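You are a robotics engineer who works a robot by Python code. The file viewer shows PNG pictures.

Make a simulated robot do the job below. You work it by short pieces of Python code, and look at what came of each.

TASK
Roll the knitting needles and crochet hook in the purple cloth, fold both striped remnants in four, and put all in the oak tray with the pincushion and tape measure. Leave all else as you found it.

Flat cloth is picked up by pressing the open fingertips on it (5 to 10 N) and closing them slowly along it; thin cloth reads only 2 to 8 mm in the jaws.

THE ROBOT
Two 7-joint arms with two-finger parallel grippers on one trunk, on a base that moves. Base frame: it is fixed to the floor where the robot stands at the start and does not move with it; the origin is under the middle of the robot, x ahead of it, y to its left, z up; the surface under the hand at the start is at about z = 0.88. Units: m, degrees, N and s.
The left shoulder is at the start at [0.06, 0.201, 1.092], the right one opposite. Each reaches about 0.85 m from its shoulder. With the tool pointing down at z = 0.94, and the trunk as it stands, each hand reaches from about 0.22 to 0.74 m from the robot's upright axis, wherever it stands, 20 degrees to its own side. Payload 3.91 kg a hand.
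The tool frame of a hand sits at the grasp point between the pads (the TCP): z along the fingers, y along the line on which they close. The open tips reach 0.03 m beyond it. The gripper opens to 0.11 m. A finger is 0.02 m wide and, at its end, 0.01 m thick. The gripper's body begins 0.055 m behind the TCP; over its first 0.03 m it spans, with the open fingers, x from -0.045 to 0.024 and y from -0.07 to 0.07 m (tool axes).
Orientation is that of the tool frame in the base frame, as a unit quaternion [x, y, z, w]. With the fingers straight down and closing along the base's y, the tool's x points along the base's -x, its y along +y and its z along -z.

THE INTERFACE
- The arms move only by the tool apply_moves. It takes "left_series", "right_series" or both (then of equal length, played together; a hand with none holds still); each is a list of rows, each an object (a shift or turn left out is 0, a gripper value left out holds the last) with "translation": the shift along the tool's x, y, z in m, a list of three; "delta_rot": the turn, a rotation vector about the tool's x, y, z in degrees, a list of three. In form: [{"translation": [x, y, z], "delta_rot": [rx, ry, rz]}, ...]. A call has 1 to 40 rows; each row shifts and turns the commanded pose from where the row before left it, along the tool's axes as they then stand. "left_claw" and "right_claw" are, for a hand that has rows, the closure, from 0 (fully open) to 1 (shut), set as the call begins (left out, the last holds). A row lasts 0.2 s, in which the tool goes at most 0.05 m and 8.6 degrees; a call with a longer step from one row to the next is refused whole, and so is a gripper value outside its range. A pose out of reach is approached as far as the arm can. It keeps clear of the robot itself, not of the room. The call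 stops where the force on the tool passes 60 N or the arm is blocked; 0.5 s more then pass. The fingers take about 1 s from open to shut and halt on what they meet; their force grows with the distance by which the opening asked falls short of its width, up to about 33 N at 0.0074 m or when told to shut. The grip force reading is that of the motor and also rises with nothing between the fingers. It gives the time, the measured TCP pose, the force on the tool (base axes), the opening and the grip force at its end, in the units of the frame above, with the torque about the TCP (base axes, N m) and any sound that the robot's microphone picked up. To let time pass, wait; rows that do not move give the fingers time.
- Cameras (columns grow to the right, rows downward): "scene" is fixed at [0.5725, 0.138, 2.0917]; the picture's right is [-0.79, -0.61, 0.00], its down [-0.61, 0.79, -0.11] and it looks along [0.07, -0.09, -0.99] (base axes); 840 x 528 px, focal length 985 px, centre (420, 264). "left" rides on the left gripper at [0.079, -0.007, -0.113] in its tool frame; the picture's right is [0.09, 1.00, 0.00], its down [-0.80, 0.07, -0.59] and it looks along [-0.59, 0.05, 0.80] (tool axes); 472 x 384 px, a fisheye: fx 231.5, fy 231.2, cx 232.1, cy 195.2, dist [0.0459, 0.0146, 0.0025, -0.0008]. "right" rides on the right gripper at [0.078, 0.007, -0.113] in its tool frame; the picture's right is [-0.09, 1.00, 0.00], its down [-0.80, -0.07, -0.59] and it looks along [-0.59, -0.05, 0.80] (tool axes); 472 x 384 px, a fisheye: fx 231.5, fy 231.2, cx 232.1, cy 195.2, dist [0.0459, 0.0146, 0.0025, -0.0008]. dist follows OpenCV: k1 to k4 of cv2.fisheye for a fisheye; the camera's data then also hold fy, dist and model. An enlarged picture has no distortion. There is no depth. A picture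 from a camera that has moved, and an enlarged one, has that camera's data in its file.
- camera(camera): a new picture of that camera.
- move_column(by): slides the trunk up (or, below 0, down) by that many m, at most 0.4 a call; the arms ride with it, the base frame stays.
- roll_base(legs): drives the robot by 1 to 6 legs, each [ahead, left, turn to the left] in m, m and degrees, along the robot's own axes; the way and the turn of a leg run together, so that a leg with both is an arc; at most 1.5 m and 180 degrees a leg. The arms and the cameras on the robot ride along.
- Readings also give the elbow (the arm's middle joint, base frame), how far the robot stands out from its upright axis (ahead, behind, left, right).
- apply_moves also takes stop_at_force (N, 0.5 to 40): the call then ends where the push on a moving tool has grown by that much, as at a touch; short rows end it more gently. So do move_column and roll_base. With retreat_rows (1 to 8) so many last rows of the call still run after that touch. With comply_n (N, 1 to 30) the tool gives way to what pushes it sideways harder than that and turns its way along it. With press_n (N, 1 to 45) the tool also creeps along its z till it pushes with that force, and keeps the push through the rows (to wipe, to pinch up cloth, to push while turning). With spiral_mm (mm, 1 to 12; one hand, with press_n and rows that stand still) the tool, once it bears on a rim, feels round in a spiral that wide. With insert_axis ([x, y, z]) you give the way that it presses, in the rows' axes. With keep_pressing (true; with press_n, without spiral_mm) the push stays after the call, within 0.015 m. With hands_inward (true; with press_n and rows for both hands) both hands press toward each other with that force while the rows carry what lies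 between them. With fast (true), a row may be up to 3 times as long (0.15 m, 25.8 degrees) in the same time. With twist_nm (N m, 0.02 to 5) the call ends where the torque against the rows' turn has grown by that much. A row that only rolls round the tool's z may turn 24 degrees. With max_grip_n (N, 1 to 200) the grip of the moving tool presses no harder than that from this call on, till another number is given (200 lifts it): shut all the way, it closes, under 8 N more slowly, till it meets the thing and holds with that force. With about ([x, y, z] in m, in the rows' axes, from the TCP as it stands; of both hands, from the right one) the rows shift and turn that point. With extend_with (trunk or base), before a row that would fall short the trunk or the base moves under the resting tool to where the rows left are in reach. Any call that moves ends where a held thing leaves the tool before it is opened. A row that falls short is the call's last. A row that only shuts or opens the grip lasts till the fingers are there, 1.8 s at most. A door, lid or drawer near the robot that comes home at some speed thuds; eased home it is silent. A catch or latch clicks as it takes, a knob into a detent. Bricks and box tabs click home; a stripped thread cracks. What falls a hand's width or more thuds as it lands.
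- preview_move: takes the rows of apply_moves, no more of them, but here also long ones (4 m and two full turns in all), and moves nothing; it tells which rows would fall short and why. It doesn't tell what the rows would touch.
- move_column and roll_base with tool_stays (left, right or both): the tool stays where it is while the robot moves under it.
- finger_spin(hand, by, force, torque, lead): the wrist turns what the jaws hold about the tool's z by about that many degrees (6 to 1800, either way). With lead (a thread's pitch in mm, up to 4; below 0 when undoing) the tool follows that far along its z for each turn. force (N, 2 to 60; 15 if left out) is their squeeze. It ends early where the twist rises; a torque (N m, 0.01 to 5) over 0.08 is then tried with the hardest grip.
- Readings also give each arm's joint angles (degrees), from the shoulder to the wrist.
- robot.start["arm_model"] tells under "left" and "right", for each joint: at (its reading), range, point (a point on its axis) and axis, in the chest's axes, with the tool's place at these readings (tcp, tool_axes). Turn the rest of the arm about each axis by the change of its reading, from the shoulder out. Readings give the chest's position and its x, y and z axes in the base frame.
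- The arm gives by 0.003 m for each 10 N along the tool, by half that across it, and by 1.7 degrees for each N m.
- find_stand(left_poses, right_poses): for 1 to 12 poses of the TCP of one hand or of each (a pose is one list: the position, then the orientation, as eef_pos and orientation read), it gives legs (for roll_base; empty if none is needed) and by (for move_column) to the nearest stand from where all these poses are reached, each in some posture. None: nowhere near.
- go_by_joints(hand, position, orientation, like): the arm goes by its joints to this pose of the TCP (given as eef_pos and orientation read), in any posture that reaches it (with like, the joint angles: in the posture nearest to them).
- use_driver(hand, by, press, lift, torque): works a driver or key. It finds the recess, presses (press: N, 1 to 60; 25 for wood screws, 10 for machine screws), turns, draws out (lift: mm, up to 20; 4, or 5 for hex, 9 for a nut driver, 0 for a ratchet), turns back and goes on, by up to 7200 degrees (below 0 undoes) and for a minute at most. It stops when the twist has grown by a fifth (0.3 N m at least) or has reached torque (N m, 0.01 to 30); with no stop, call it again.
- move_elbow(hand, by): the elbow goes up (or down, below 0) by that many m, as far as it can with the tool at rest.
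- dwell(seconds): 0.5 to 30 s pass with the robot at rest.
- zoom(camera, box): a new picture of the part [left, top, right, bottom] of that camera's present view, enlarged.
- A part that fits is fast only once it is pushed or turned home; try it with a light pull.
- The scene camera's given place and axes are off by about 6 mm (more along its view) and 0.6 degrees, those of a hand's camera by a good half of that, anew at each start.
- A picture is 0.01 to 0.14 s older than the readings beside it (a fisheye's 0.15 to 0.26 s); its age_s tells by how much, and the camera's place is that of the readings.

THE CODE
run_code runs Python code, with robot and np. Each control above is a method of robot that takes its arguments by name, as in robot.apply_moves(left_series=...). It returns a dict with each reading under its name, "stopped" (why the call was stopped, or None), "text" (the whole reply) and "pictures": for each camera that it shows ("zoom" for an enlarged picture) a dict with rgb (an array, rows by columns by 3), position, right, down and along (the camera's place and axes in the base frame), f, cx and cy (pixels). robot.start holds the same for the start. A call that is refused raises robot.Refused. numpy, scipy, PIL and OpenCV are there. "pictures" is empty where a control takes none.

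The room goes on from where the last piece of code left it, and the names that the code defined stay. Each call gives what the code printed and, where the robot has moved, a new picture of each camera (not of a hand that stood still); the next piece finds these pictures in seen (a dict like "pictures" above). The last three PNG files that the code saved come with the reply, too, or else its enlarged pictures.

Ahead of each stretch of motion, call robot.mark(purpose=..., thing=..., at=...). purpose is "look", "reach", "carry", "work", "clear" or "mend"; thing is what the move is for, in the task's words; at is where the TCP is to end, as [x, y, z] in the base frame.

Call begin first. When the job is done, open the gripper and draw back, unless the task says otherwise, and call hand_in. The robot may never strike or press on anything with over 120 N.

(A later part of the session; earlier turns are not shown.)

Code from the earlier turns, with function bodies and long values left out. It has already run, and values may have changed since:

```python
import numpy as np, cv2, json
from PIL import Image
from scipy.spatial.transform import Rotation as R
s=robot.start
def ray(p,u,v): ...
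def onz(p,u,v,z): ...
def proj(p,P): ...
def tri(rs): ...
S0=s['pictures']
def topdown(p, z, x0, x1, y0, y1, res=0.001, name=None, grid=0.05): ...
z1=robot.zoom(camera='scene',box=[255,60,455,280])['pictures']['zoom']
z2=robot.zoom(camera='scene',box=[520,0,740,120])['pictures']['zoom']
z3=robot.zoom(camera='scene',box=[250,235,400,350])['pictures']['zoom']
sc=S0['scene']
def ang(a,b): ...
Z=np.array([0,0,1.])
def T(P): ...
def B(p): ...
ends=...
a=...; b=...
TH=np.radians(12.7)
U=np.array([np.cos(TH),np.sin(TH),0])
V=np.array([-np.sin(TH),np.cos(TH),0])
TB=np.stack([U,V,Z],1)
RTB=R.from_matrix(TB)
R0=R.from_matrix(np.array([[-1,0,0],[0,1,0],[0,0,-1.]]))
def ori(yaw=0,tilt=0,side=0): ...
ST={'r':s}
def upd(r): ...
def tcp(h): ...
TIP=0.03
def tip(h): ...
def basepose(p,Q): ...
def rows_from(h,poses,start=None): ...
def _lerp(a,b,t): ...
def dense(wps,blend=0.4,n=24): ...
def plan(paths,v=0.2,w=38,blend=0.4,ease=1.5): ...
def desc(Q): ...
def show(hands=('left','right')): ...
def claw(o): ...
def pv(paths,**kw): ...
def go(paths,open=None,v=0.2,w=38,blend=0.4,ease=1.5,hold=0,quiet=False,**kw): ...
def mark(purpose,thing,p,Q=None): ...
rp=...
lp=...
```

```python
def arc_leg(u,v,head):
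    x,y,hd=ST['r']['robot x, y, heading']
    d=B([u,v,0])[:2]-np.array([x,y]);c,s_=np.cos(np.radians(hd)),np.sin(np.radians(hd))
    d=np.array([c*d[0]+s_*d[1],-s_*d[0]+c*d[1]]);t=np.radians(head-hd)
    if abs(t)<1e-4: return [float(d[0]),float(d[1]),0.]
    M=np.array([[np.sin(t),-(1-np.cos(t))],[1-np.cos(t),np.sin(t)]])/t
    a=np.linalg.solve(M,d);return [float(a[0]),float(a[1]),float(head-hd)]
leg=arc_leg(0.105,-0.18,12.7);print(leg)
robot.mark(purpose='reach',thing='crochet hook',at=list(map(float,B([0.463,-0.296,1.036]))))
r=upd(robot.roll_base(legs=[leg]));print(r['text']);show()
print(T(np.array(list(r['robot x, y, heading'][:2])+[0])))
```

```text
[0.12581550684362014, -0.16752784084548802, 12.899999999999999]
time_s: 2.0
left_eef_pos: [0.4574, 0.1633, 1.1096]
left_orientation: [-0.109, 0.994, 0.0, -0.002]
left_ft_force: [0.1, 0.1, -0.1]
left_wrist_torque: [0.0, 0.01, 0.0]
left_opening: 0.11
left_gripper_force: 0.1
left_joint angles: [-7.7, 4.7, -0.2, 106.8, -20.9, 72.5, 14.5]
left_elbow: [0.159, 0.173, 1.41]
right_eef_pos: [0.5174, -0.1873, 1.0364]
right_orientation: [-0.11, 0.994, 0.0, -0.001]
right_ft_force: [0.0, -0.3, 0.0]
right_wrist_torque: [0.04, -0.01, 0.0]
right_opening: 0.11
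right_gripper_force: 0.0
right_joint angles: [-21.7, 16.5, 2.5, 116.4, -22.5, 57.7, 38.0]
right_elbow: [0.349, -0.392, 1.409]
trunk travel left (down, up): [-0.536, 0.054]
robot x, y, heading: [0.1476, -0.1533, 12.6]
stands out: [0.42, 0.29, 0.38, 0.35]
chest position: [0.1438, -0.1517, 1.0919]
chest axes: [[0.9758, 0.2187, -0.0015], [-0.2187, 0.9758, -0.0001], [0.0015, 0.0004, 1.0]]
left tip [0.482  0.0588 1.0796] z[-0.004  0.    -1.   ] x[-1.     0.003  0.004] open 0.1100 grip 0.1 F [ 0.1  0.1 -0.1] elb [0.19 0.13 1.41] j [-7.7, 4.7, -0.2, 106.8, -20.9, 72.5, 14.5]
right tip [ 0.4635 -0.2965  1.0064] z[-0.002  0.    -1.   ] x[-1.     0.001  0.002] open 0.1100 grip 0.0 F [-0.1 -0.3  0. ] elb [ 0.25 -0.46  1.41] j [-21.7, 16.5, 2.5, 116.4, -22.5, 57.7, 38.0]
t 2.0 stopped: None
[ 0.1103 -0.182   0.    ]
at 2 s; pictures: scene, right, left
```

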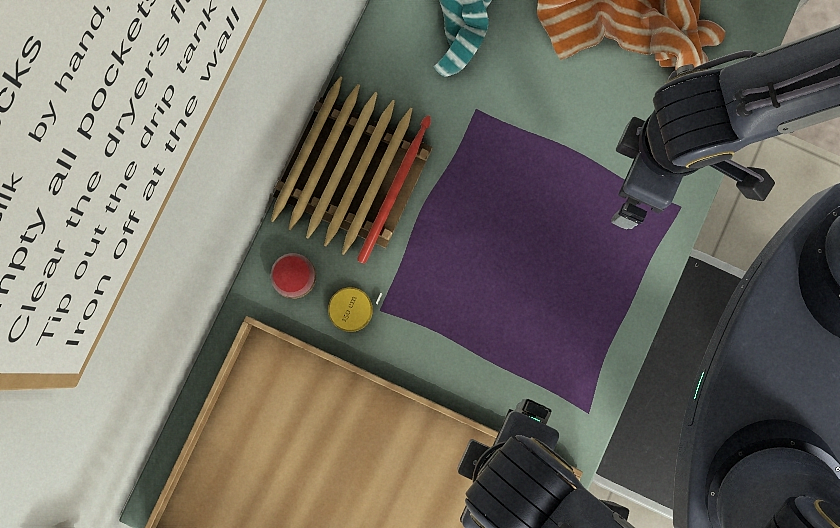

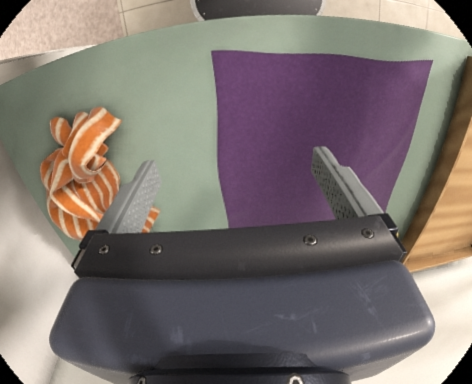

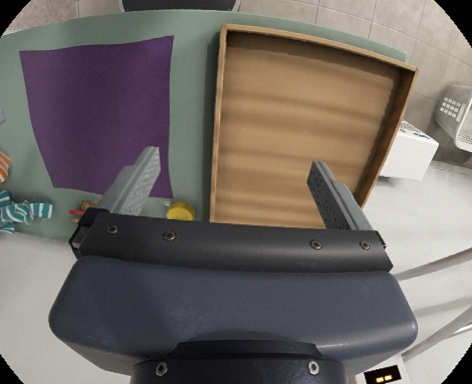

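```python
PIC={'0':S0,'1':dict(seen)}
def td(p,z,u0,u1,v0,v1,res=0.001,name=None,grid=0.05):
    us=np.arange(u1,u0,-res);vs=np.arange(v1,v0,-res)
    Y,X=np.meshgrid(vs,us)
    uv=proj(p,B(np.stack([X,Y,np.full_like(X,z)],-1)))
    im=cv2.remap(p['rgb'],(uv[...,0]-OFF).astype(np.float32),(uv[...,1]-OFF).astype(np.float32),cv2.INTER_CUBIC).copy()
    if grid:
        ov=im.copy();gu=np.arange(np.ceil(u0/grid)*grid,u1,grid);gv=np.arange(np.ceil(v0/grid)*grid,v1,grid)
        for x in gu: r_=int(round((u1-x)/res));cv2.line(ov,(0,r_),(im.shape[1],r_),(255,255,0),1)
        for y in gv: c=int(round((v1-y)/res));cv2.line(ov,(c,0),(c,im.shape[0]),(255,255,0),1)
        im=cv2.addWeighted(ov,0.25,im,0.75,0)
        for x in gu: r_=int(round((u1-x)/res));cv2.putText(im,'%.2f'%x,(2,r_-2),0,0.45,(255,255,255),1)
        for y in gv: c=int(round((v1-y)/res));cv2.putText(im,'%.2f'%y,(c+2,12),0,0.4,(255,255,255),1)
    if name: Image.fromarray(im).save(name)
    return im
OFF=0.5
def big(p,name,k=3,box=None):
    im=Image.fromarray(p['rgb'])
    if box: im=im.crop(box)
    im.resize((im.width*k,im.height*k),Image.LANCZOS).save(name)
big(seen['right'],'r3.png');big(seen['left'],'l3.png')
print('chest',[T(onz(seen['scene'],690,430,z)) for z in (0.9,1.0,1.1)])
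td(seen['right'],0.88,0.3,0.9,-0.75,0.1,0.0007,'td_r.png');
```

```text
chest [array([ 0.2666, -0.0632,  0.9   ]), array([ 0.2936, -0.0572,  1.    ]), array([ 0.3207, -0.0511,  1.1   ])]
at 2 s; pictures: r3.png, l3.png, td_r.png
```

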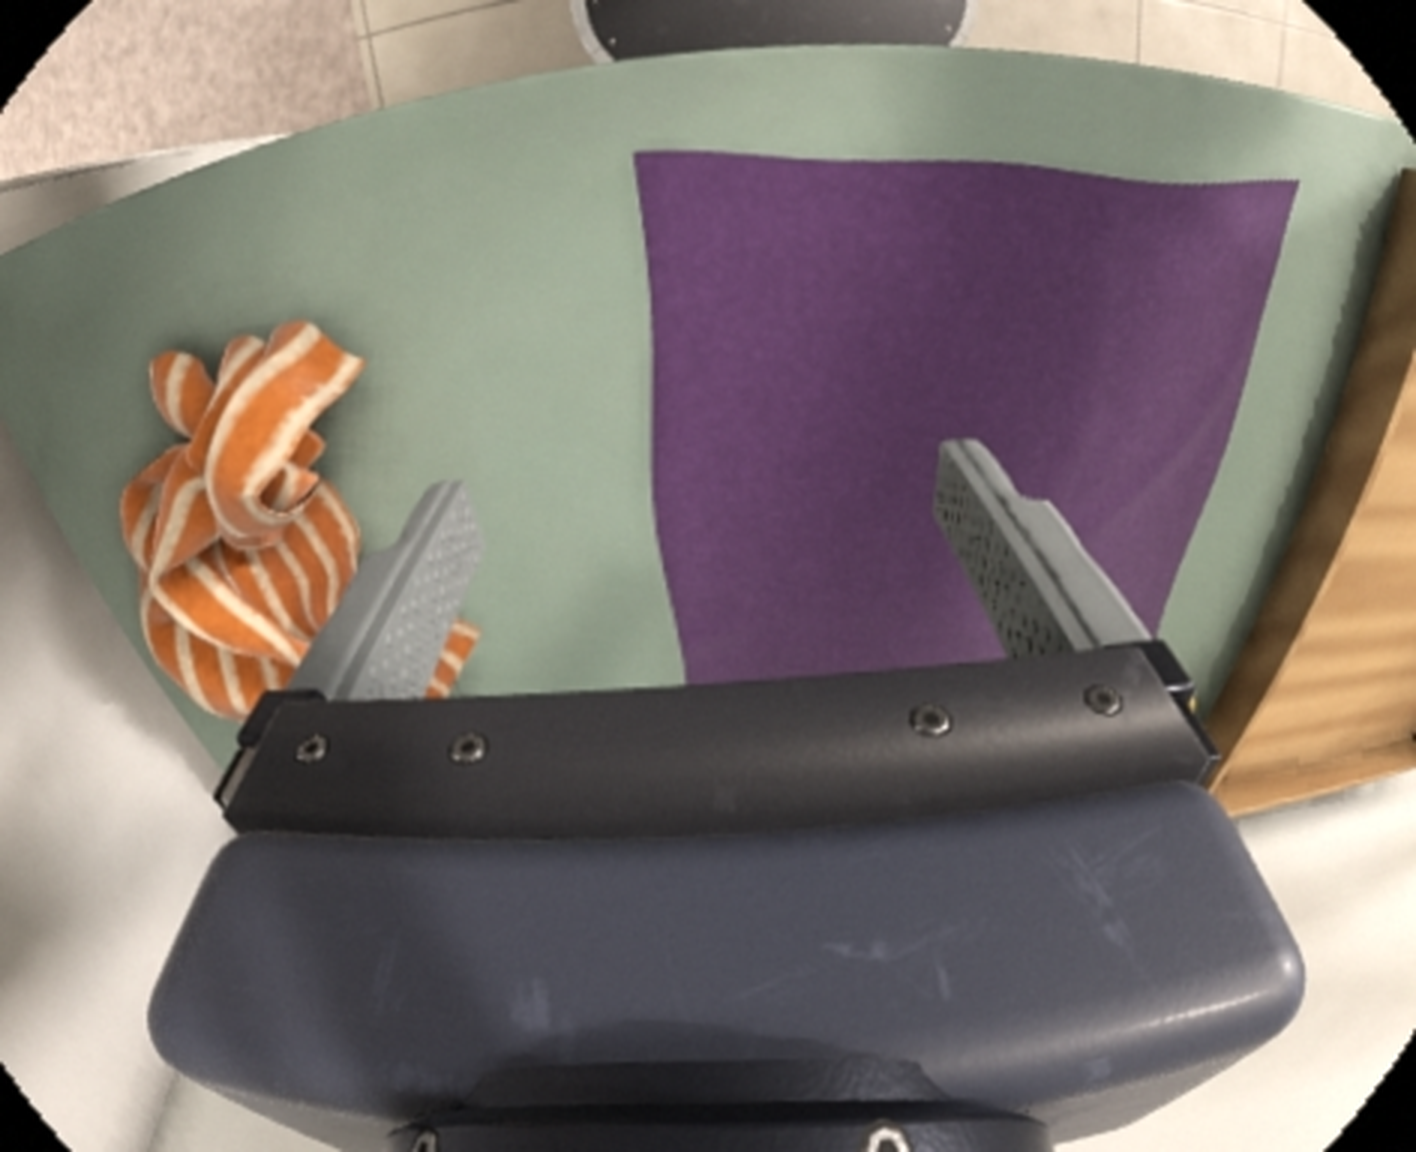

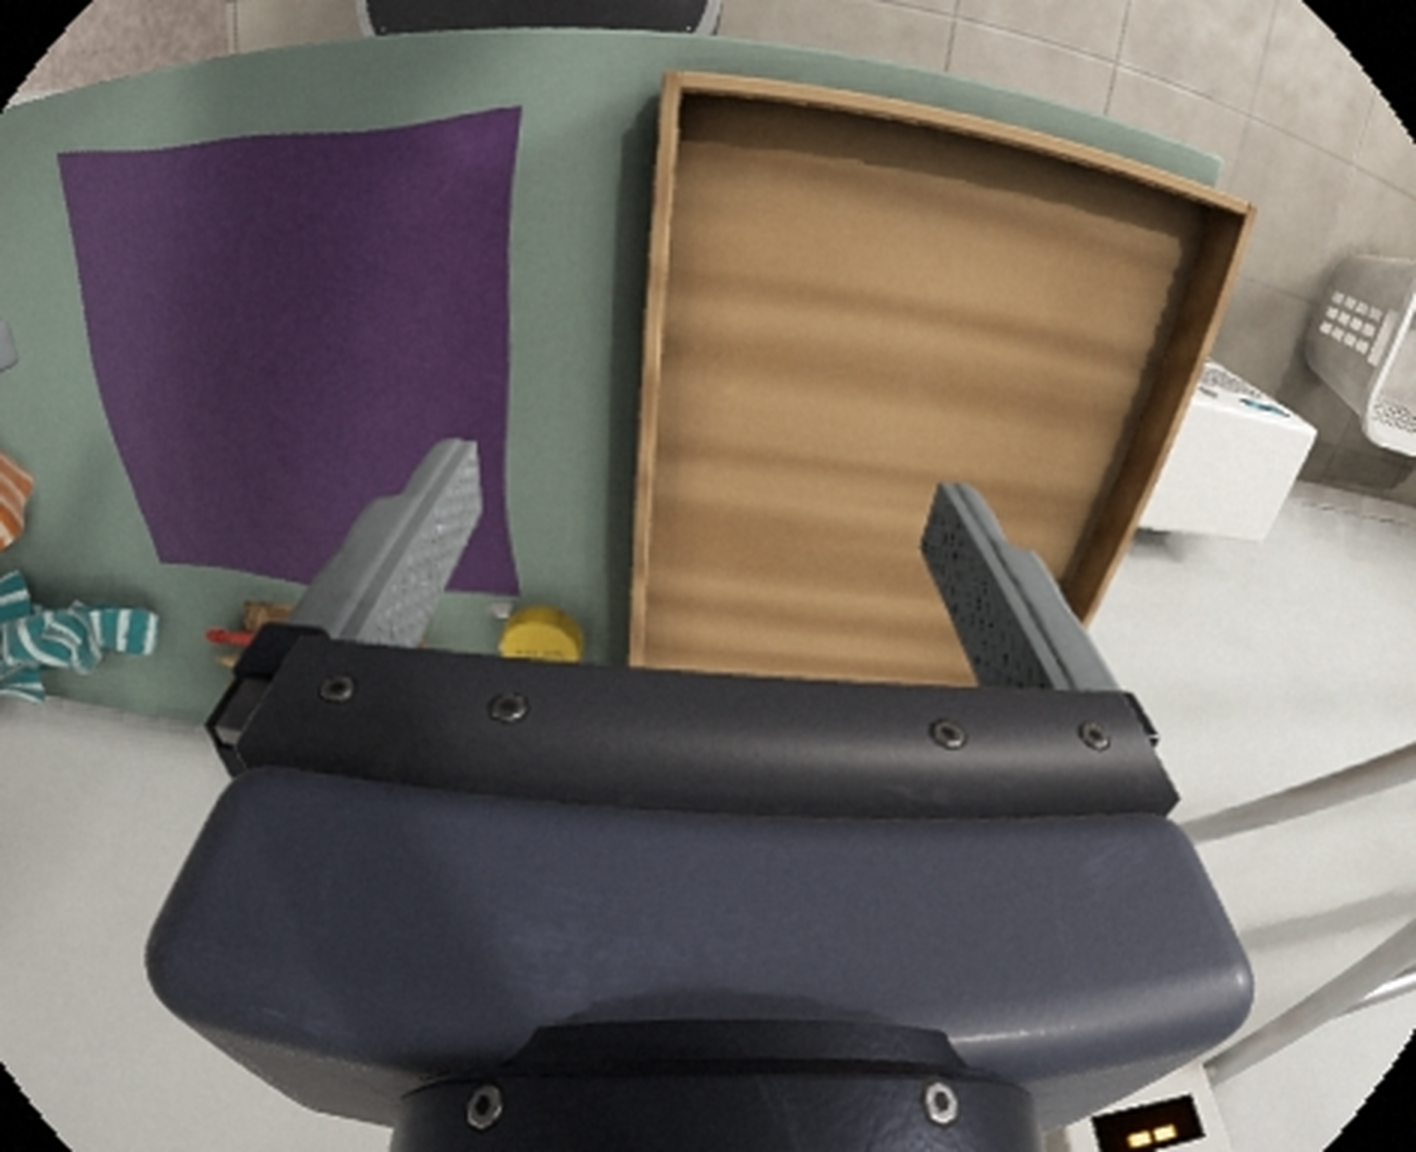

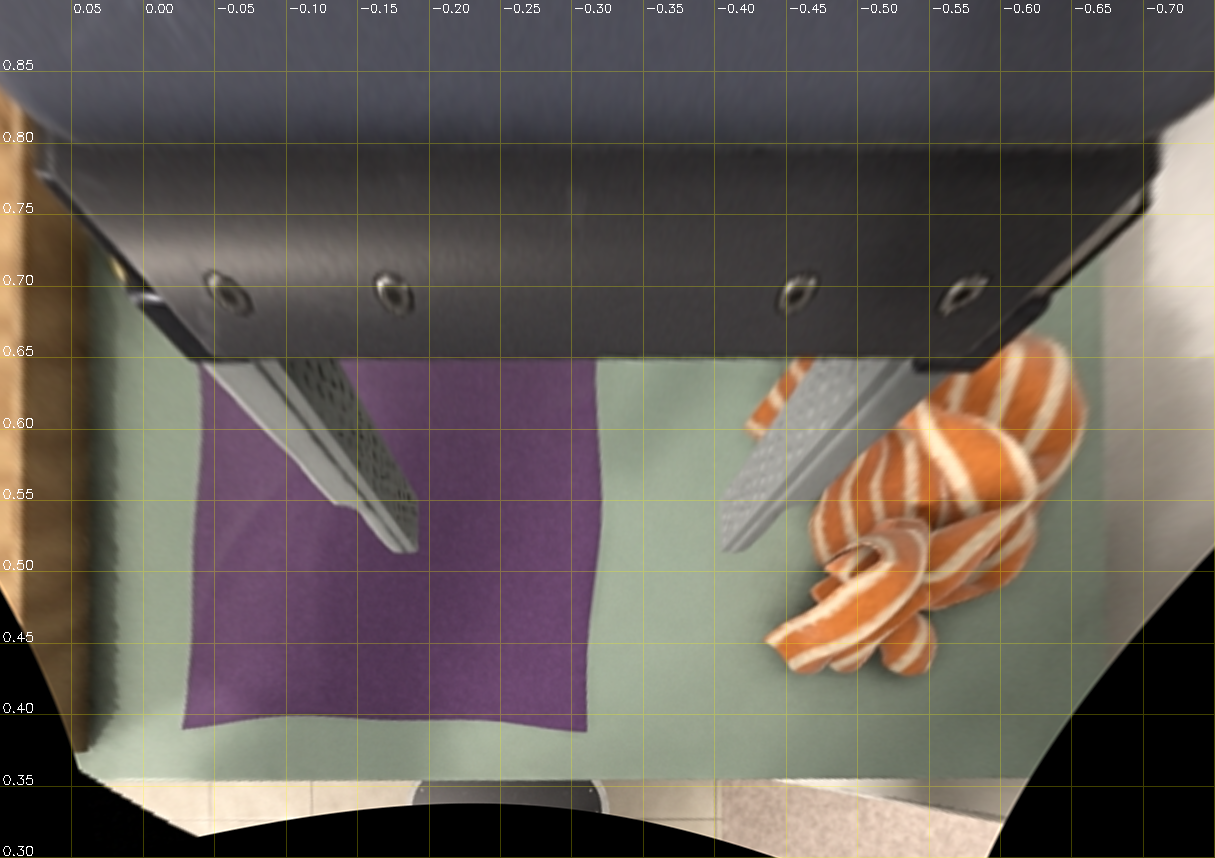

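```python
Qh=ori(90,30);ph=np.array([0.716,-0.175,0.905]);hov=ph-Qh.apply([0,0,0.06])
pv({'right':[(hov,Qh)]})
mark('reach','crochet hook',ph,Qh)
r=go({'right':[(hov,Qh)]},open={'right':0.018})
```

```text
rows 14 every row is in reach
right tip [ 0.685  -0.1753  0.9582] z[ 0.498  0.001 -0.867] x[-0.004 -1.    -0.003] open 0.0185 grip 0.1 F [ 0.2 -0.2 -0.1] elb [ 0.39 -0.37  1.34] j [-23.5, 47.5, 7.2, 91.1, -63.5, 39.6, -17.4]
t 5.8 stopped: None
at 6 s; pictures: scene, right
```

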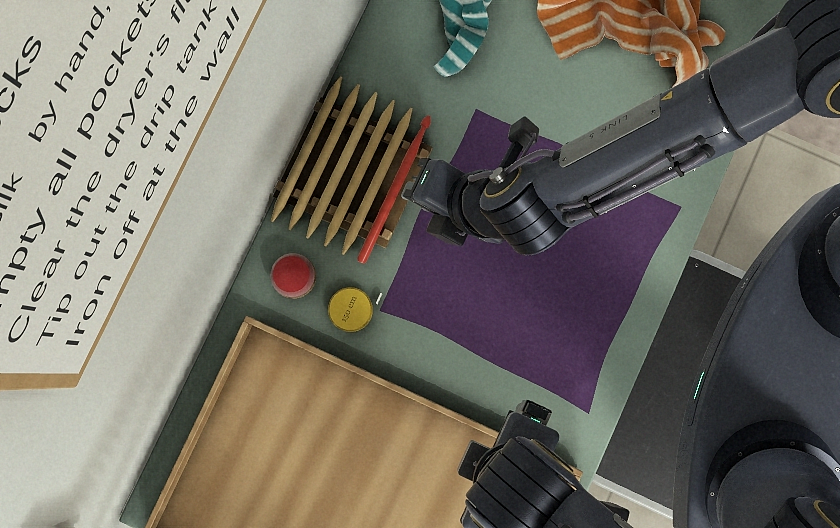

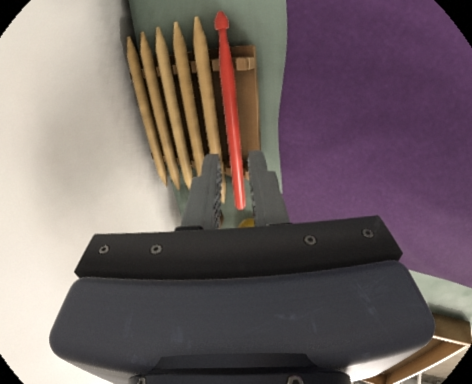

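```python
PIC['2']=dict(seen)
big(seen['right'],'r5.png',5,(100,0,340,240))
zz=robot.zoom(camera='right',box=[110,0,310,230])['pictures']['zoom'];PIC['2z']=zz
print({a:(b if a!='rgb' else b.shape) for a,b in zz.items()})
Image.fromarray(zz['rgb']).resize((zz['rgb'].shape[1]*3,zz['rgb'].shape[0]*3),Image.LANCZOS).save('zz.png')
```

```text
{'position': array([ 0.6469, -0.1126,  1.0789]), 'right': array([-0.8626, -0.0986, -0.4963]), 'down': array([-0.4018,  0.7296,  0.5533]), 'along': array([ 0.3076,  0.6767, -0.669 ]), 'f': 353.0, 'cx': 287.5, 'cy': 413.7, 'age_s': 0.165, 'rgb': (472, 472, 3)}
at 6 s; pictures: r5.png, zz.png
```

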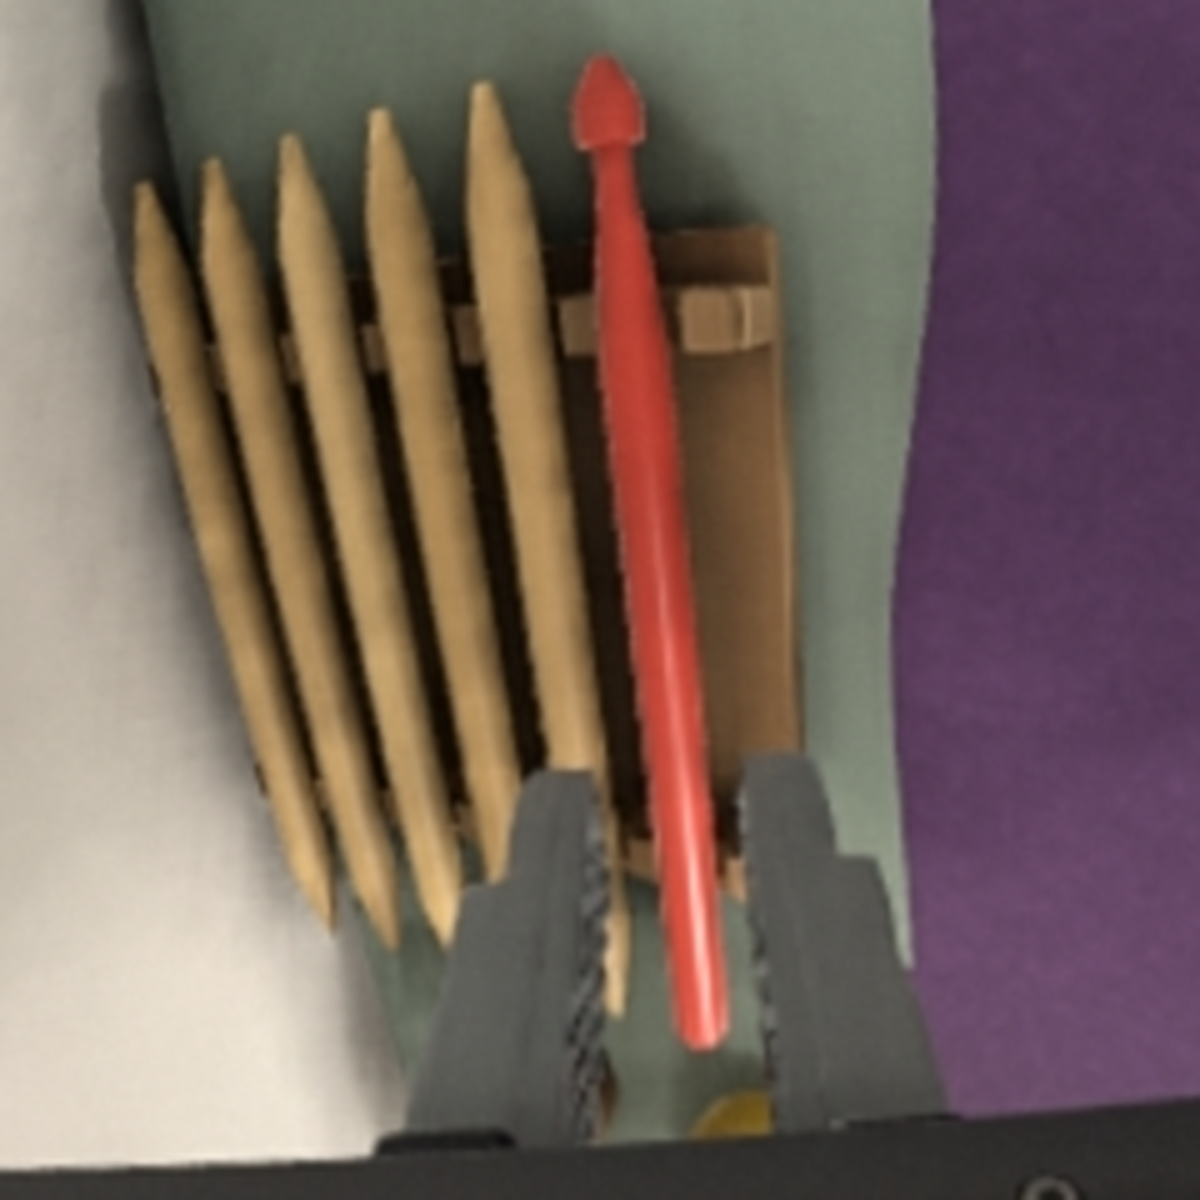

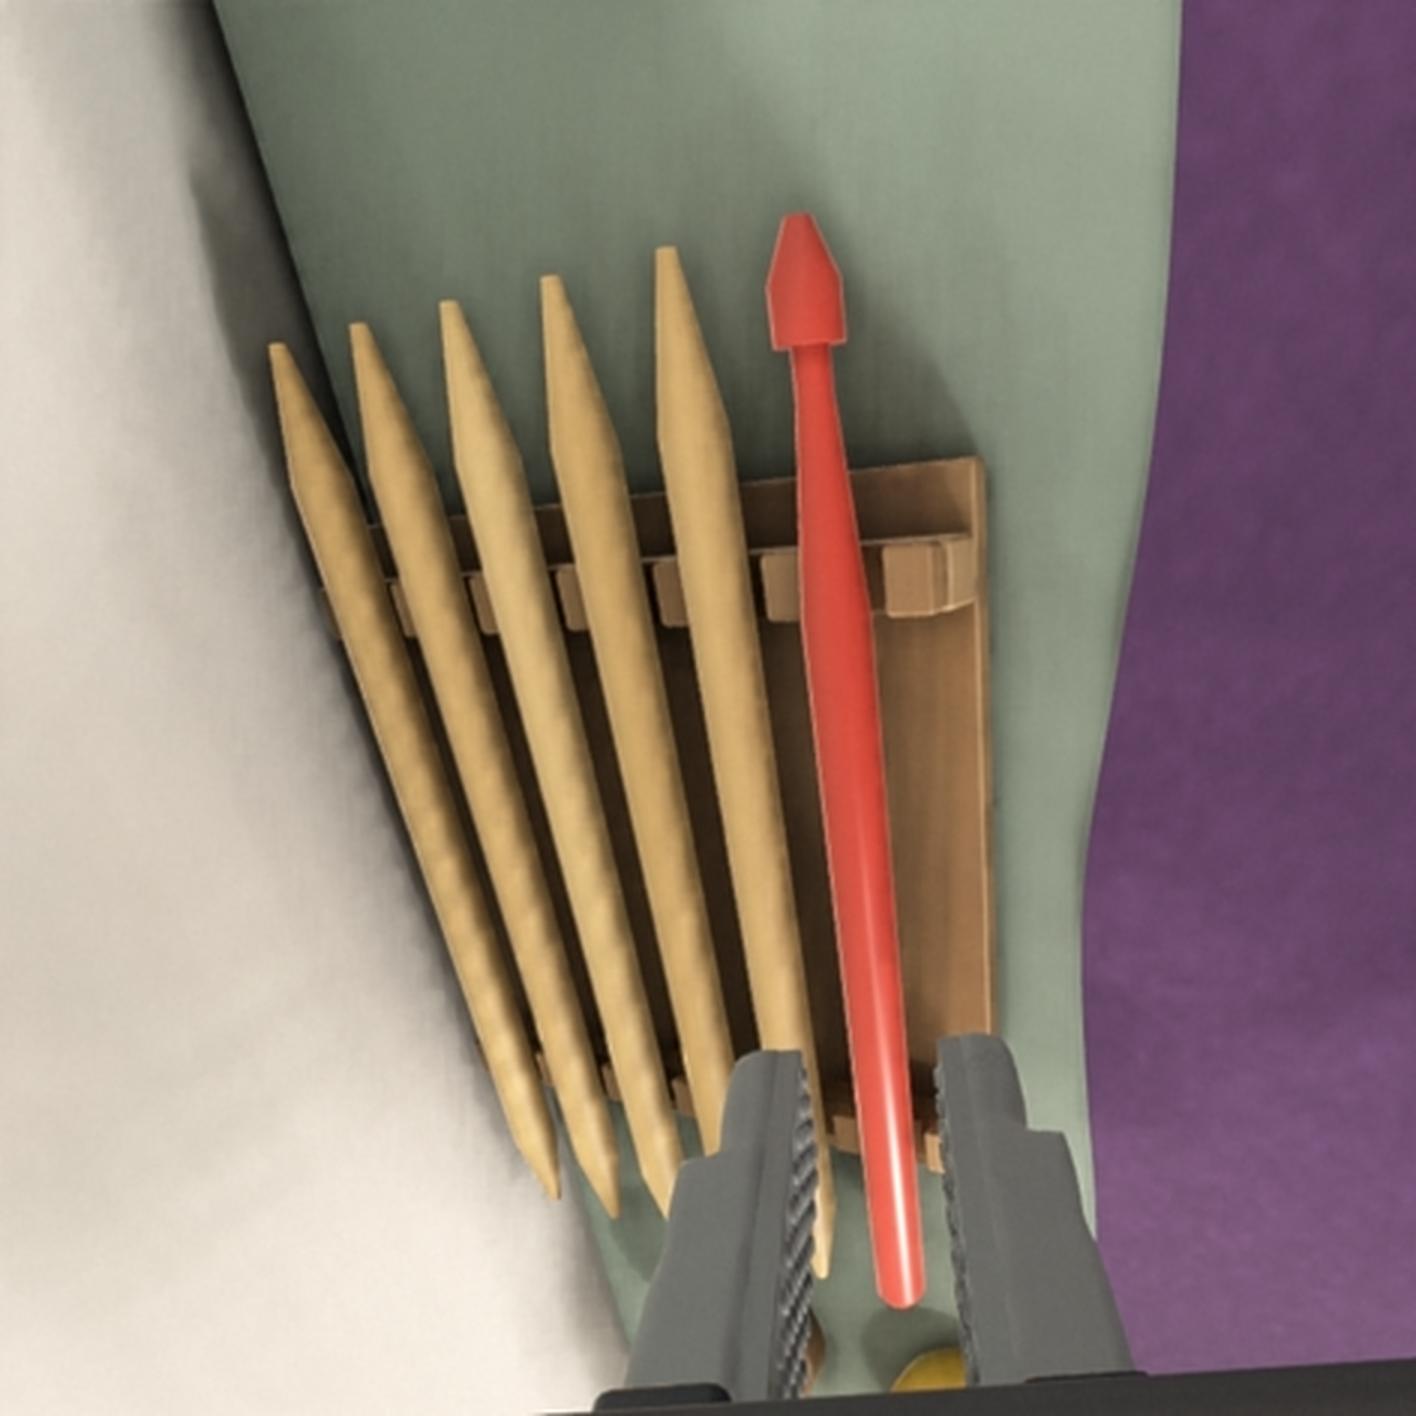

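```python
from scipy.optimize import least_squares
CAL={k:np.zeros(6) for k in ('scene','left','right')}
def cor(p,cam,c=None):
    c=CAL[cam] if c is None else c
    A=np.stack([p['right'],p['down'],p['along']],1).astype(float)
    A=R.from_matrix(A).as_matrix()
    q=dict(p);q['position']=np.array(p['position'])+A@c[:3]
    A2=A@R.from_rotvec(c[3:]).as_matrix()
    q['right'],q['down'],q['along']=A2[:,0],A2[:,1],A2[:,2]
    return q
OBS=[]  # (point name, cam, pic, u, v, sigma px)
def ob(n,cam,p,u,v,sg=0.5): OBS.append((n,cam,p,u,v,sg))
sc=S0['scene']
for n,(u,v) in dict(c1=(1362,413),c2=(1178,826),c3=(761,621),c4=(953,218),t1=(1163,944)).items(): ob(n,'scene',sc,u/2,v/2)
for i,(a,b) in enumerate(ends): ob('R%d'%i,'scene',z1,*a,1.2);ob('L%d'%i,'scene',z1,*b,1.2)
ob('c1','left',S0['left'],35/3,414/3);ob('c2','left',S0['left'],354/3,312/3);ob('t1','left',S0['left'],441/3,264/3,1)
ob('c1','right',S0['right'],500/3,548/3);ob('c2','right',S0['right'],1092/3,394/3)
P1=PIC['1']
ob('c1','right',P1['right'],635/3,153/3);ob('c2','right',P1['right'],1299/3,181/3)
for n,(u,v) in dict(c1=(58,154),c2=(521,106),c3=(519,596),c4=(160,561),t1=(666,72)).items(): ob(n,'left',P1['left'],u/3,v/3)
ob('R5','left',P1['left'],206/3,636/3,0.8)
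for i,(u,v) in enumerate([(277,345),(358,325),(448,302),(550,277),(666,248),(797,215)]): ob('R%d'%i,'right',zz,u/3,v/3,0.6)
for i,(u,v) in {0:(556,1197),1:(614,1216),4:(822,1274),5:(902,1295)}.items(): ob('L%d'%i,'right',zz,u/3,v/3,0.8)
# finger tip inner corners, in the tool frame: (cam,pic,tcp pos,quat,sign*opening/2,u,v)
FO=[]
def fo(cam,p,r,y,u,v,sg=0.7): FO.append((cam,p,np.array(r[cam+'_eef_pos']),R.from_quat(r[cam+'_orientation']),y,u,v,sg))
fo('right',zz,ST['r'],-0.0185/2,800/3,1050/3);fo('right',zz,ST['r'],0.0185/2,942/3,1037/3)
fo('right',S0['right'],s,-0.055,463/3,480/3);fo('right',S0['right'],s,0.055,943/3,442/3)
fo('left',S0['left'],s,-0.055,476/3,441/3);fo('left',S0['left'],s,0.055,940/3,484/3)
PRI={'c1':(2,0.881,0.003),'c2':(2,0.881,0.003),'c3':(2,0.881,0.003),'c4':(2,0.881,0.003)}
def BA(extra=None):
    names=sorted(set(o[0] for o in OBS));init=[]
    for n in names:
        rs=[ray(o[2],o[3],o[4]) for o in OBS if o[0]==n]
        if len(rs)>1: init.append(T(tri(rs)[0]))
        else: o,d=rs[0];init.append(T(o+d*(0.9-o[2])/d[2]))
    x0=np.concatenate([np.zeros(18),[0.008,0.03],np.ravel(init)])
    cams=('scene','left','right')
    def f(x):
        C={k:x[6*i:6*i+6] for i,k in enumerate(cams)};P={n:x[20+3*i:23+3*i] for i,n in enumerate(names)}
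        e=[C['scene'][:3]/[.005,.005,.01],C['scene'][3:]/np.radians(.5)]
        for k in cams[1:]: e+=[C[k][:3]/.0025,C[k][3:]/np.radians(.3)]
        for n,cam,p,u,v,sg in OBS: e.append((proj(cor(p,cam,C[cam]),B(P[n]))-[u,v])/sg)
        for cam,p,t,Q,y,u,v,sg in FO: e.append((proj(cor(p,cam,C[cam]),t+Q.apply([x[18],y,x[19]]))-[u,v])/sg)
        e.append([(x[18]-.008)/.003,(x[19]-.03)/.001])
        for n,(i,val,sg) in PRI.items():
            if n in P: e.append([(P[n][i]-val)/sg])
        zs=np.array([P[n][2] for n in names if n[0] in 'RL' and n[1:].isdigit()]);e.append((zs-zs.mean())/0.0004)
        cz=np.array([P[n][2] for n in ('c1','c2','c3','c4')]);e.append((cz-cz.mean())/0.0003)
        return np.concatenate(e)
    so=least_squares(f,x0,x_scale=1e-3);x=so.x
    sd=np.sqrt(np.diag(np.linalg.inv(so.jac.T@so.jac)))
    for i,k in enumerate(cams): CAL[k]=x[6*i:6*i+6];print(k,x[6*i:6*i+3],np.degrees(x[6*i+3:6*i+6]))
    print('finger',x[18:20],'rms',np.sqrt(np.mean(so.fun**2)))
    P={n:x[20+3*i:23+3*i] for i,n in enumerate(names)}
    for i,n in enumerate(names): print(n,P[n],sd[20+3*i:23+3*i])
    return P
PT=BA()
```

```text
scene [-0.0038 -0.003   0.0093] [ 0.0675 -0.1681  0.0548]
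left [-0.0002  0.0011 -0.0029] [ 0.1379 -0.1483 -0.3753]
right [-0.0027 -0.0019  0.0027] [-0.3179 -0.0342  0.0493]
finger [0.0098 0.0279] rms 1.025190329884641
L0 [ 0.8359 -0.0811  0.9033] [0.0011 0.001  0.0012]
L1 [ 0.8125 -0.0811  0.9034] [0.001  0.001  0.0012]
L2 [ 0.7882 -0.0808  0.9033] [0.001  0.001  0.0012]
L3 [ 0.7648 -0.081   0.9033] [0.001  0.001  0.0012]
L4 [ 0.7412 -0.0814  0.9033] [0.0008 0.0009 0.0011]
L5 [ 0.7173 -0.081   0.9031] [0.0008 0.0009 0.0011]
R0 [ 0.837  -0.2784  0.9032] [0.0012 0.001  0.0012]
R1 [ 0.813  -0.2785  0.9033] [0.0011 0.001  0.0012]
R2 [ 0.7893 -0.2787  0.9033] [0.0011 0.0009 0.0012]
R3 [ 0.7654 -0.2788  0.9033] [0.001  0.0009 0.0012]
R4 [ 0.7416 -0.2789  0.9033] [0.0009 0.0009 0.0012]
R5 [ 0.7182 -0.2791  0.9032] [0.0008 0.0008 0.0012]
c1 [ 0.3894 -0.3123  0.8784] [0.0009 0.0007 0.001 ]
c2 [ 0.3913 -0.0325  0.8787] [0.0007 0.0006 0.001 ]
c3 [ 0.6728 -0.0398  0.8788] [0.0008 0.0008 0.001 ]
c4 [ 0.6703 -0.3184  0.8787] [0.0009 0.0011 0.001 ]
t1 [0.3758 0.034  0.9058] [0.0009 0.0007 0.0035]
at 6 s; pictures: none, as the robot has not moved
```

```python
zc=cor(zz,'right')
print('rear edge',T(onz(zc,213/3,0,.878)),T(onz(zc,360/3,465/3,.878)),T(onz(zc,635/3,1360/3,.878)))
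VR=-0.180
rodU=[0.8365,0.8128,0.7890,0.7652,0.7414,0.7178];ZR=0.903
Qh=ori(89.8,30);pg=np.array([rodU[5],VR,ZR])+Qh.apply([0,0,0.0048])
r=go({'right':[(pg-Qh.apply([0,0,0.025]),Qh),(pg,Qh)]},v=0.06,hold=1)
```

```text
rear edge [ 0.8561 -0.3298  0.878 ] [ 0.8548 -0.2598  0.878 ] [0.8542 0.0153 0.878 ]
right tip [ 0.7202 -0.18    0.8984] z[ 0.5   -0.007 -0.866] x[-0.003 -1.     0.006] open 0.0185 grip 0.1 F [ 0.2 -0.4  0.1] elb [ 0.43 -0.35  1.3 ] j [-21.5, 56.8, 3.8, 84.8, -67.0, 34.5, -16.3]
t 7.7 stopped: None
at 8 s; pictures: scene, right
```

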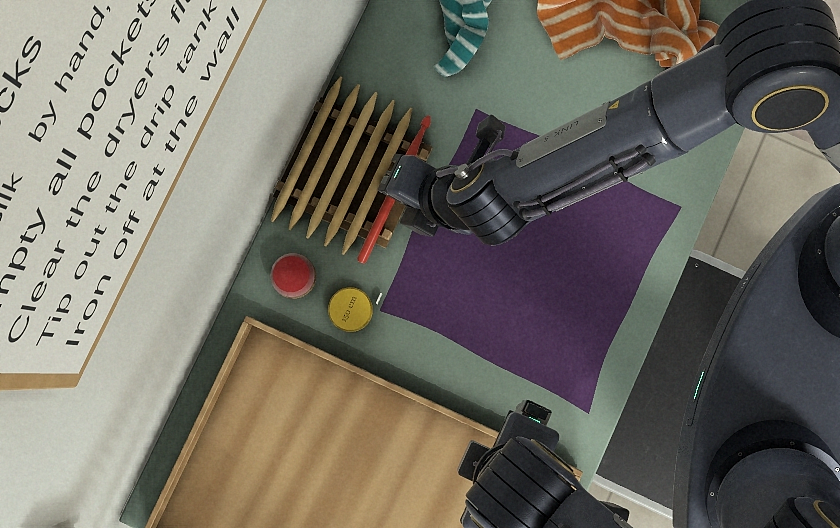

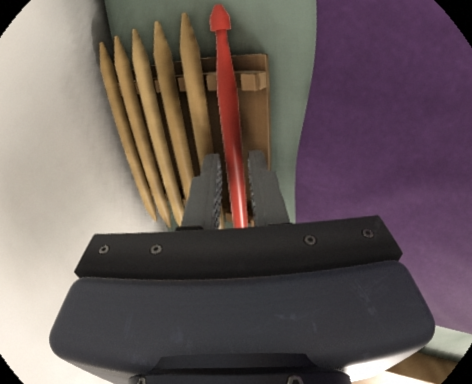

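```python
def zm(cam,box,name='zz.png',k=2):
    z=robot.zoom(camera=cam,box=box)['pictures']['zoom']
    Image.fromarray(z['rgb']).resize((z['rgb'].shape[1]*k,z['rgb'].shape[0]*k),Image.LANCZOS).save(name)
    return z
z3a=zm('right',[130,10,330,230],k=3)
```

```text
at 8 s; pictures: zz.png
```

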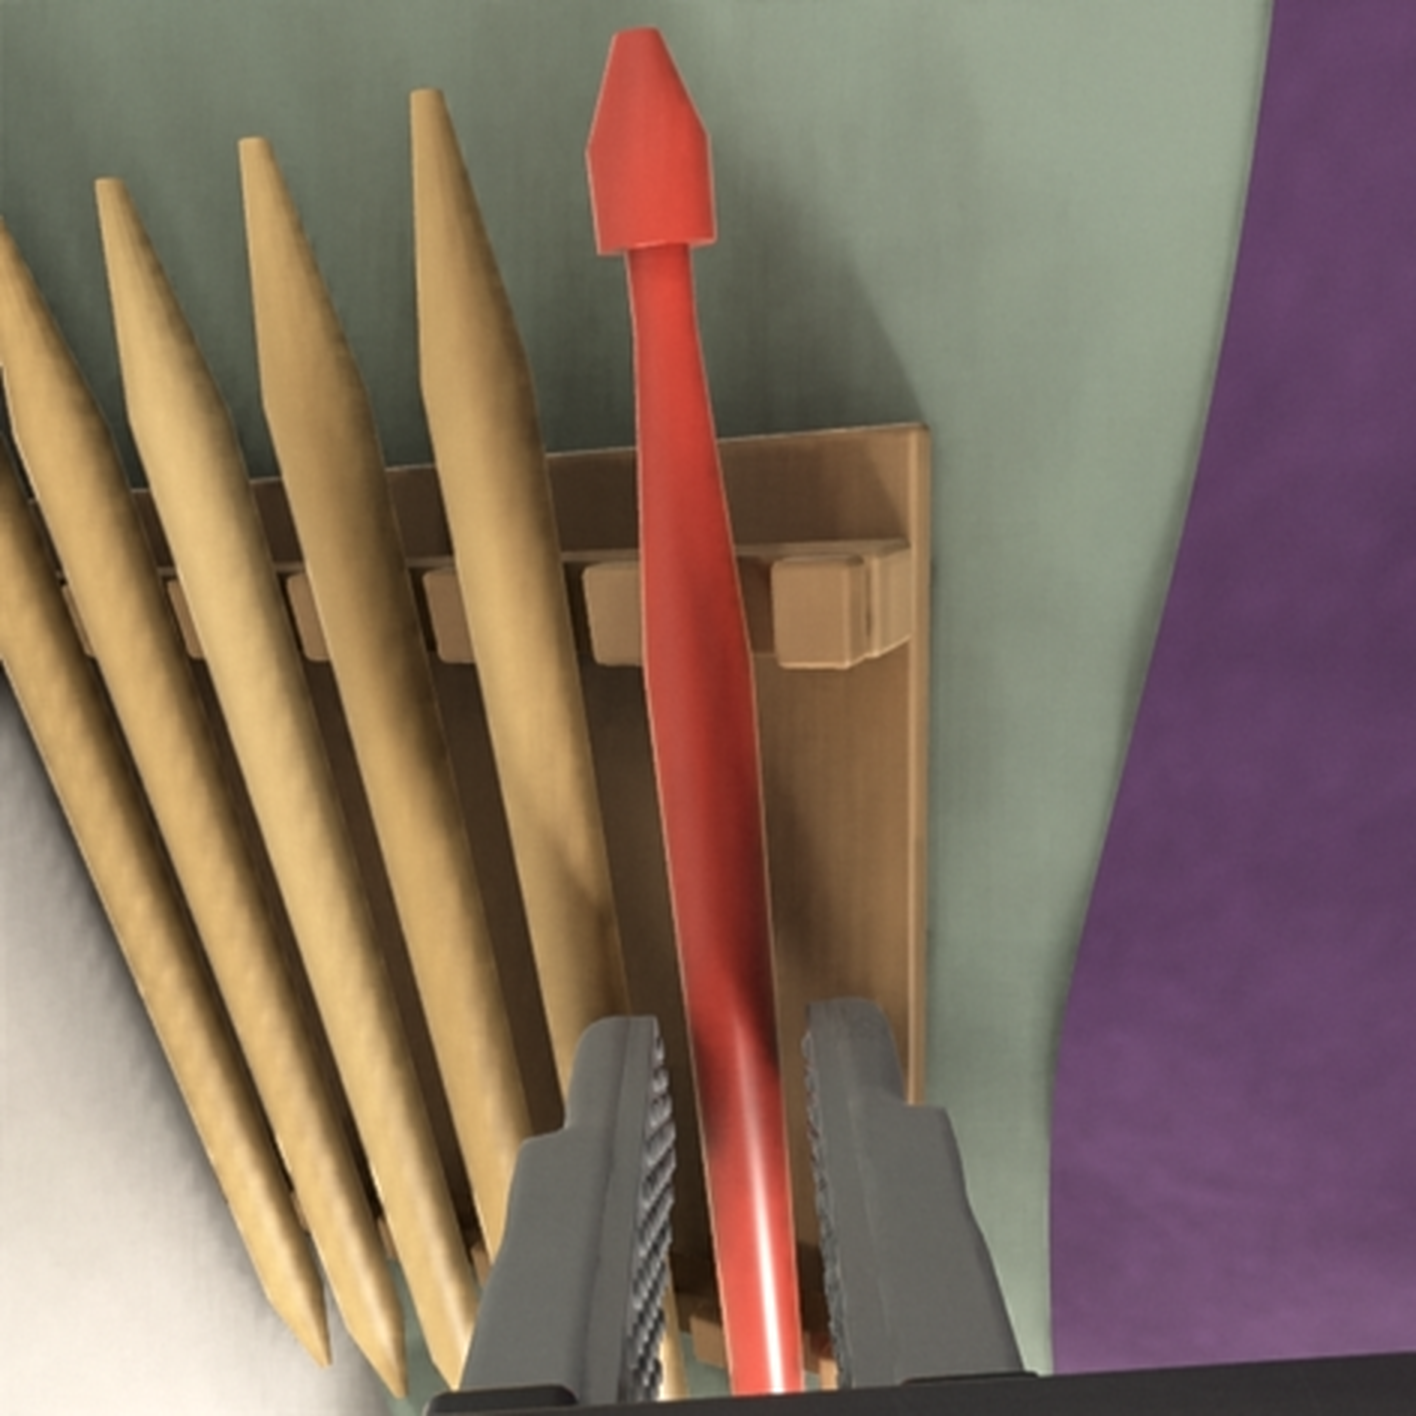

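```python
for i,(u,v) in {2:(108,181),3:(252,140),4:(426,92),5:(636,31)}.items(): ob('R%d'%i,'right',z3a,u/3,v/3,0.7)
ob('L0','right',z3a,325/3,1362/3,.8);ob('L1','right',z3a,400/3,1393/3,.8)
ob('rk','right',z3a,922/3,427/3,1);ob('rk','right',zz,978/3,459/3,1)
ob('pg','right',z3a,812/3,615/3,1);ob('pg','right',zz,910/3,582/3,1);ob('pg','scene',z1,586,222,2)
PT=BA()
def grip(h,o,n=1,**kw):
    hs=[h] if isinstance(h,str) else h
    a={}
    for x in hs: a[x+'_series']=[dict(translation=[0,0,0])]*n;a[x+'_claw']=claw(o)
    r=upd(robot.apply_moves(**a,**kw));show(hs);return r
r=grip('right',0,max_grip_n=12)
```

```text
scene [-0.0022 -0.0014  0.0054] [ 0.1074 -0.2873 -0.0023]
left [-0.0002  0.0005 -0.0034] [ 0.0232 -0.0462 -0.3662]
right [-0.0038 -0.0029  0.0025] [-0.5133  0.3056  0.2212]
finger [0.0104 0.0279] rms 1.0522027065292796
L0 [ 0.8378 -0.08    0.9002] [0.001 0.001 0.001]
L1 [ 0.8143 -0.0799  0.9004] [0.0009 0.0009 0.001 ]
L2 [ 0.7897 -0.0797  0.9003] [0.001 0.001 0.001]
L3 [ 0.7662 -0.0799  0.9003] [0.0009 0.0009 0.001 ]
L4 [ 0.7423 -0.0798  0.9005] [0.0008 0.0009 0.001 ]
L5 [ 0.7182 -0.0794  0.9003] [0.0007 0.0008 0.001 ]
R0 [ 0.8391 -0.2784  0.9002] [0.0011 0.001  0.001 ]
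R1 [ 0.815  -0.2787  0.9003] [0.001  0.0009 0.001 ]
R2 [ 0.7909 -0.2789  0.9001] [0.001  0.0009 0.001 ]
R3 [ 0.767  -0.2791  0.9003] [0.0009 0.0009 0.001 ]
R4 [ 0.7432 -0.2793  0.9003] [0.0008 0.0008 0.001 ]
R5 [ 0.7196 -0.2796  0.9003] [0.0007 0.0008 0.001 ]
c1 [ 0.3895 -0.3115  0.8787] [0.0009 0.0005 0.001 ]
c2 [ 0.3912 -0.0316  0.8791] [0.0007 0.0005 0.001 ]
c3 [ 0.6733 -0.0386  0.879 ] [0.0008 0.0007 0.001 ]
c4 [ 0.671  -0.3179  0.8789] [0.0009 0.001  0.001 ]
pg [ 0.7059 -0.2349  0.8989] [0.0011 0.0008 0.0021]
rk [ 0.7032 -0.2491  0.8767] [0.004  0.0009 0.0096]
t1 [0.3758 0.0349 0.9075] [0.0008 0.0007 0.0034]
right tip [ 0.7198 -0.1798  0.8987] z[ 0.501 -0.006 -0.865] x[-0.004 -1.     0.004] open 0.0110 grip 14.9 F [-0.1 -0.1  1.7] elb [ 0.43 -0.35  1.3 ] j [-21.6, 56.7, 3.7, 85.0, -67.1, 34.3, -16.0]
t 9.2 stopped: None
at 9 s; pictures: scene, right
```

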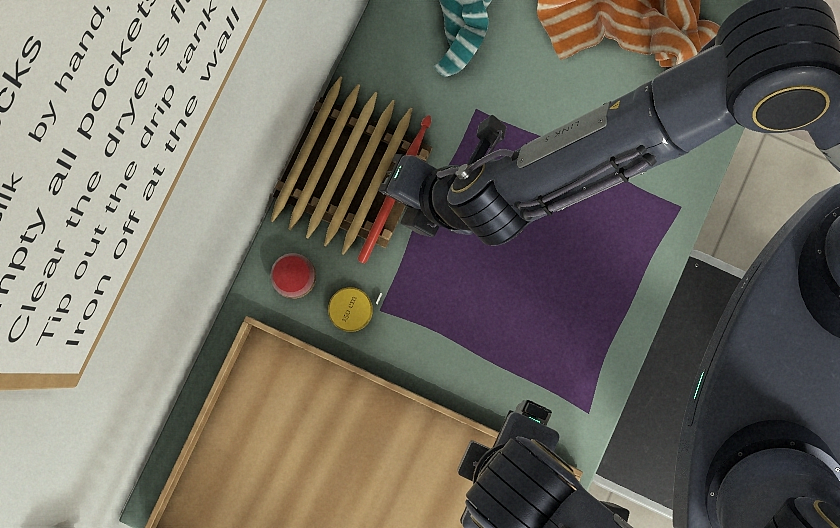

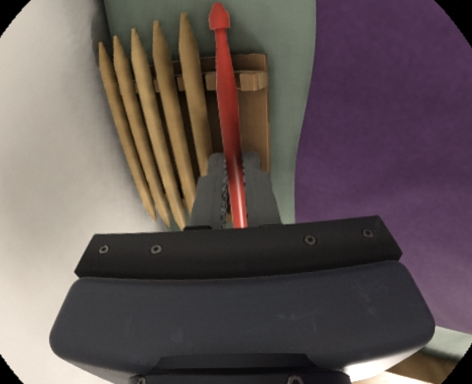

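```python
p0,Q0=tip('right');Qv=ori(89.8,0)
pl=np.array([0.590,VR,0.883])
mark('carry','crochet hook',pl,Qv)
r=go({'right':[(p0+[-0.003,0,0.035],Q0),([0.60,VR,0.925],ori(89.8,3)),(pl+[0,0,0.007],Qv)]},v=0.15,hold=2)
z4=zm('right',[130,0,330,230],k=2)
```

```text
right tip [ 0.5903 -0.181   0.8895] z[-0.005  0.003 -1.   ] x[-0.001 -1.    -0.003] open 0.0110 grip 14.1 F [ 0.5 -0.  -0.1] elb [ 0.44 -0.39  1.3 ] j [-12.2, 54.8, 19.6, 87.5, -41.4, 56.9, -36.5]
t 11.3 stopped: None
at 11 s; pictures: scene, right, zz.png
```

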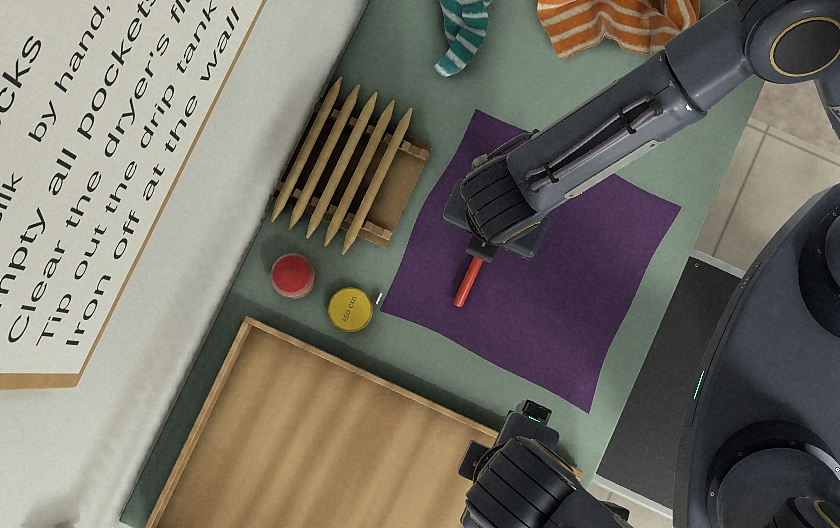

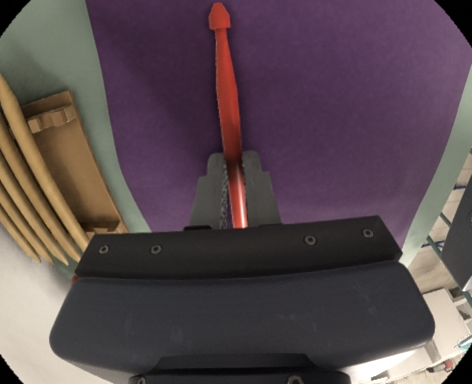

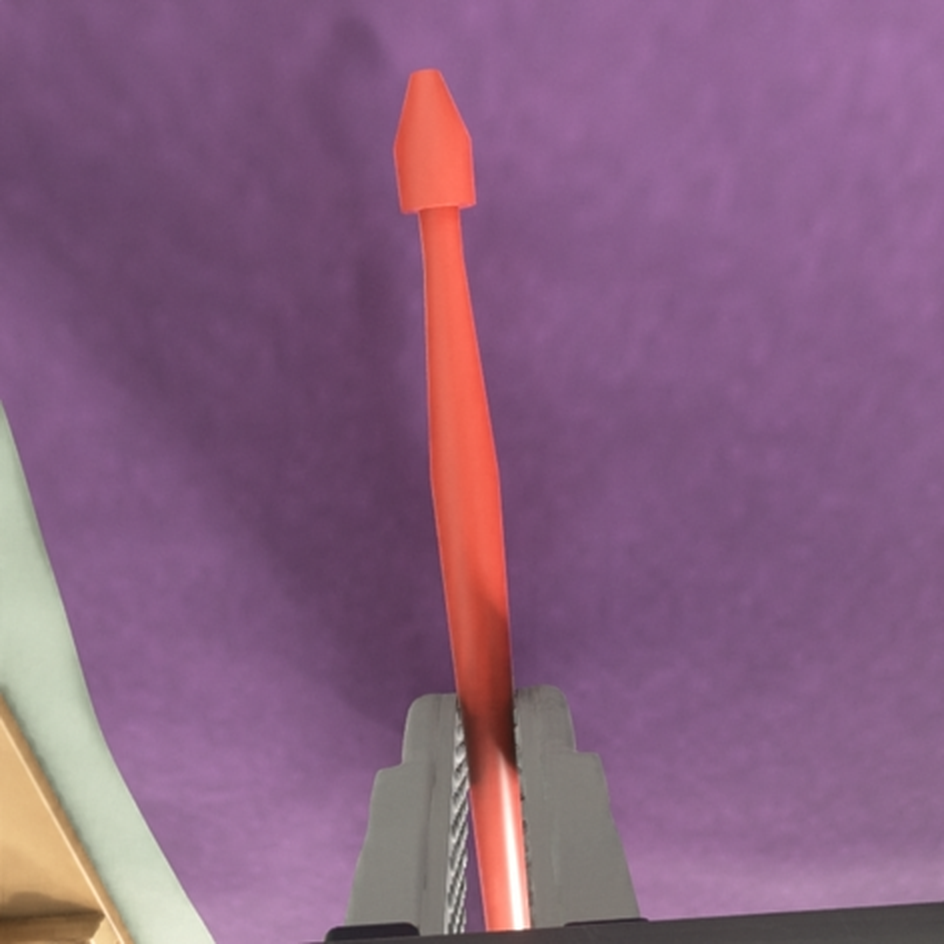

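```python
r=go({'right':[([0.590,VR,0.879],Qv)]},v=0.008,ease=0,stop_at_force=2.0)
print(r['text'][:300])
```

```text
right tip [ 0.5901 -0.1801  0.884 ] z[ 0.004 -0.002 -1.   ] x[-0.001 -1.     0.002] open 0.0110 grip 14.7 F [0.2 0.3 0.4] elb [ 0.44 -0.39  1.3 ] j [-12.7, 55.2, 18.9, 88.0, -42.2, 55.8, -35.5]
t 13.1 stopped: stopped in row 6 (right hand): the force on the tool changed by as much as was asked; the commanded pose now lies on the row's line, as far along as the tool got
time_s: 13.1
left_eef_pos: [0.4568, 0.1639, 1.1095]
left_orientation: [-0.109, 0.994, 0.0, -0.002]
left_ft_force: [-0.1, 0.2, 0.0]
left_wrist_torque: [-0.01, 0.0, 0.0]
left_opening: 0.11
left_gripper_force: 0.1
left_joint angles: [-7.7, 4.6, -0.2, 106.9, -20.9, 72.4, 14.5]
left_elbow: [0.158, 0.173,
at 13 s; pictures: scene, right
```

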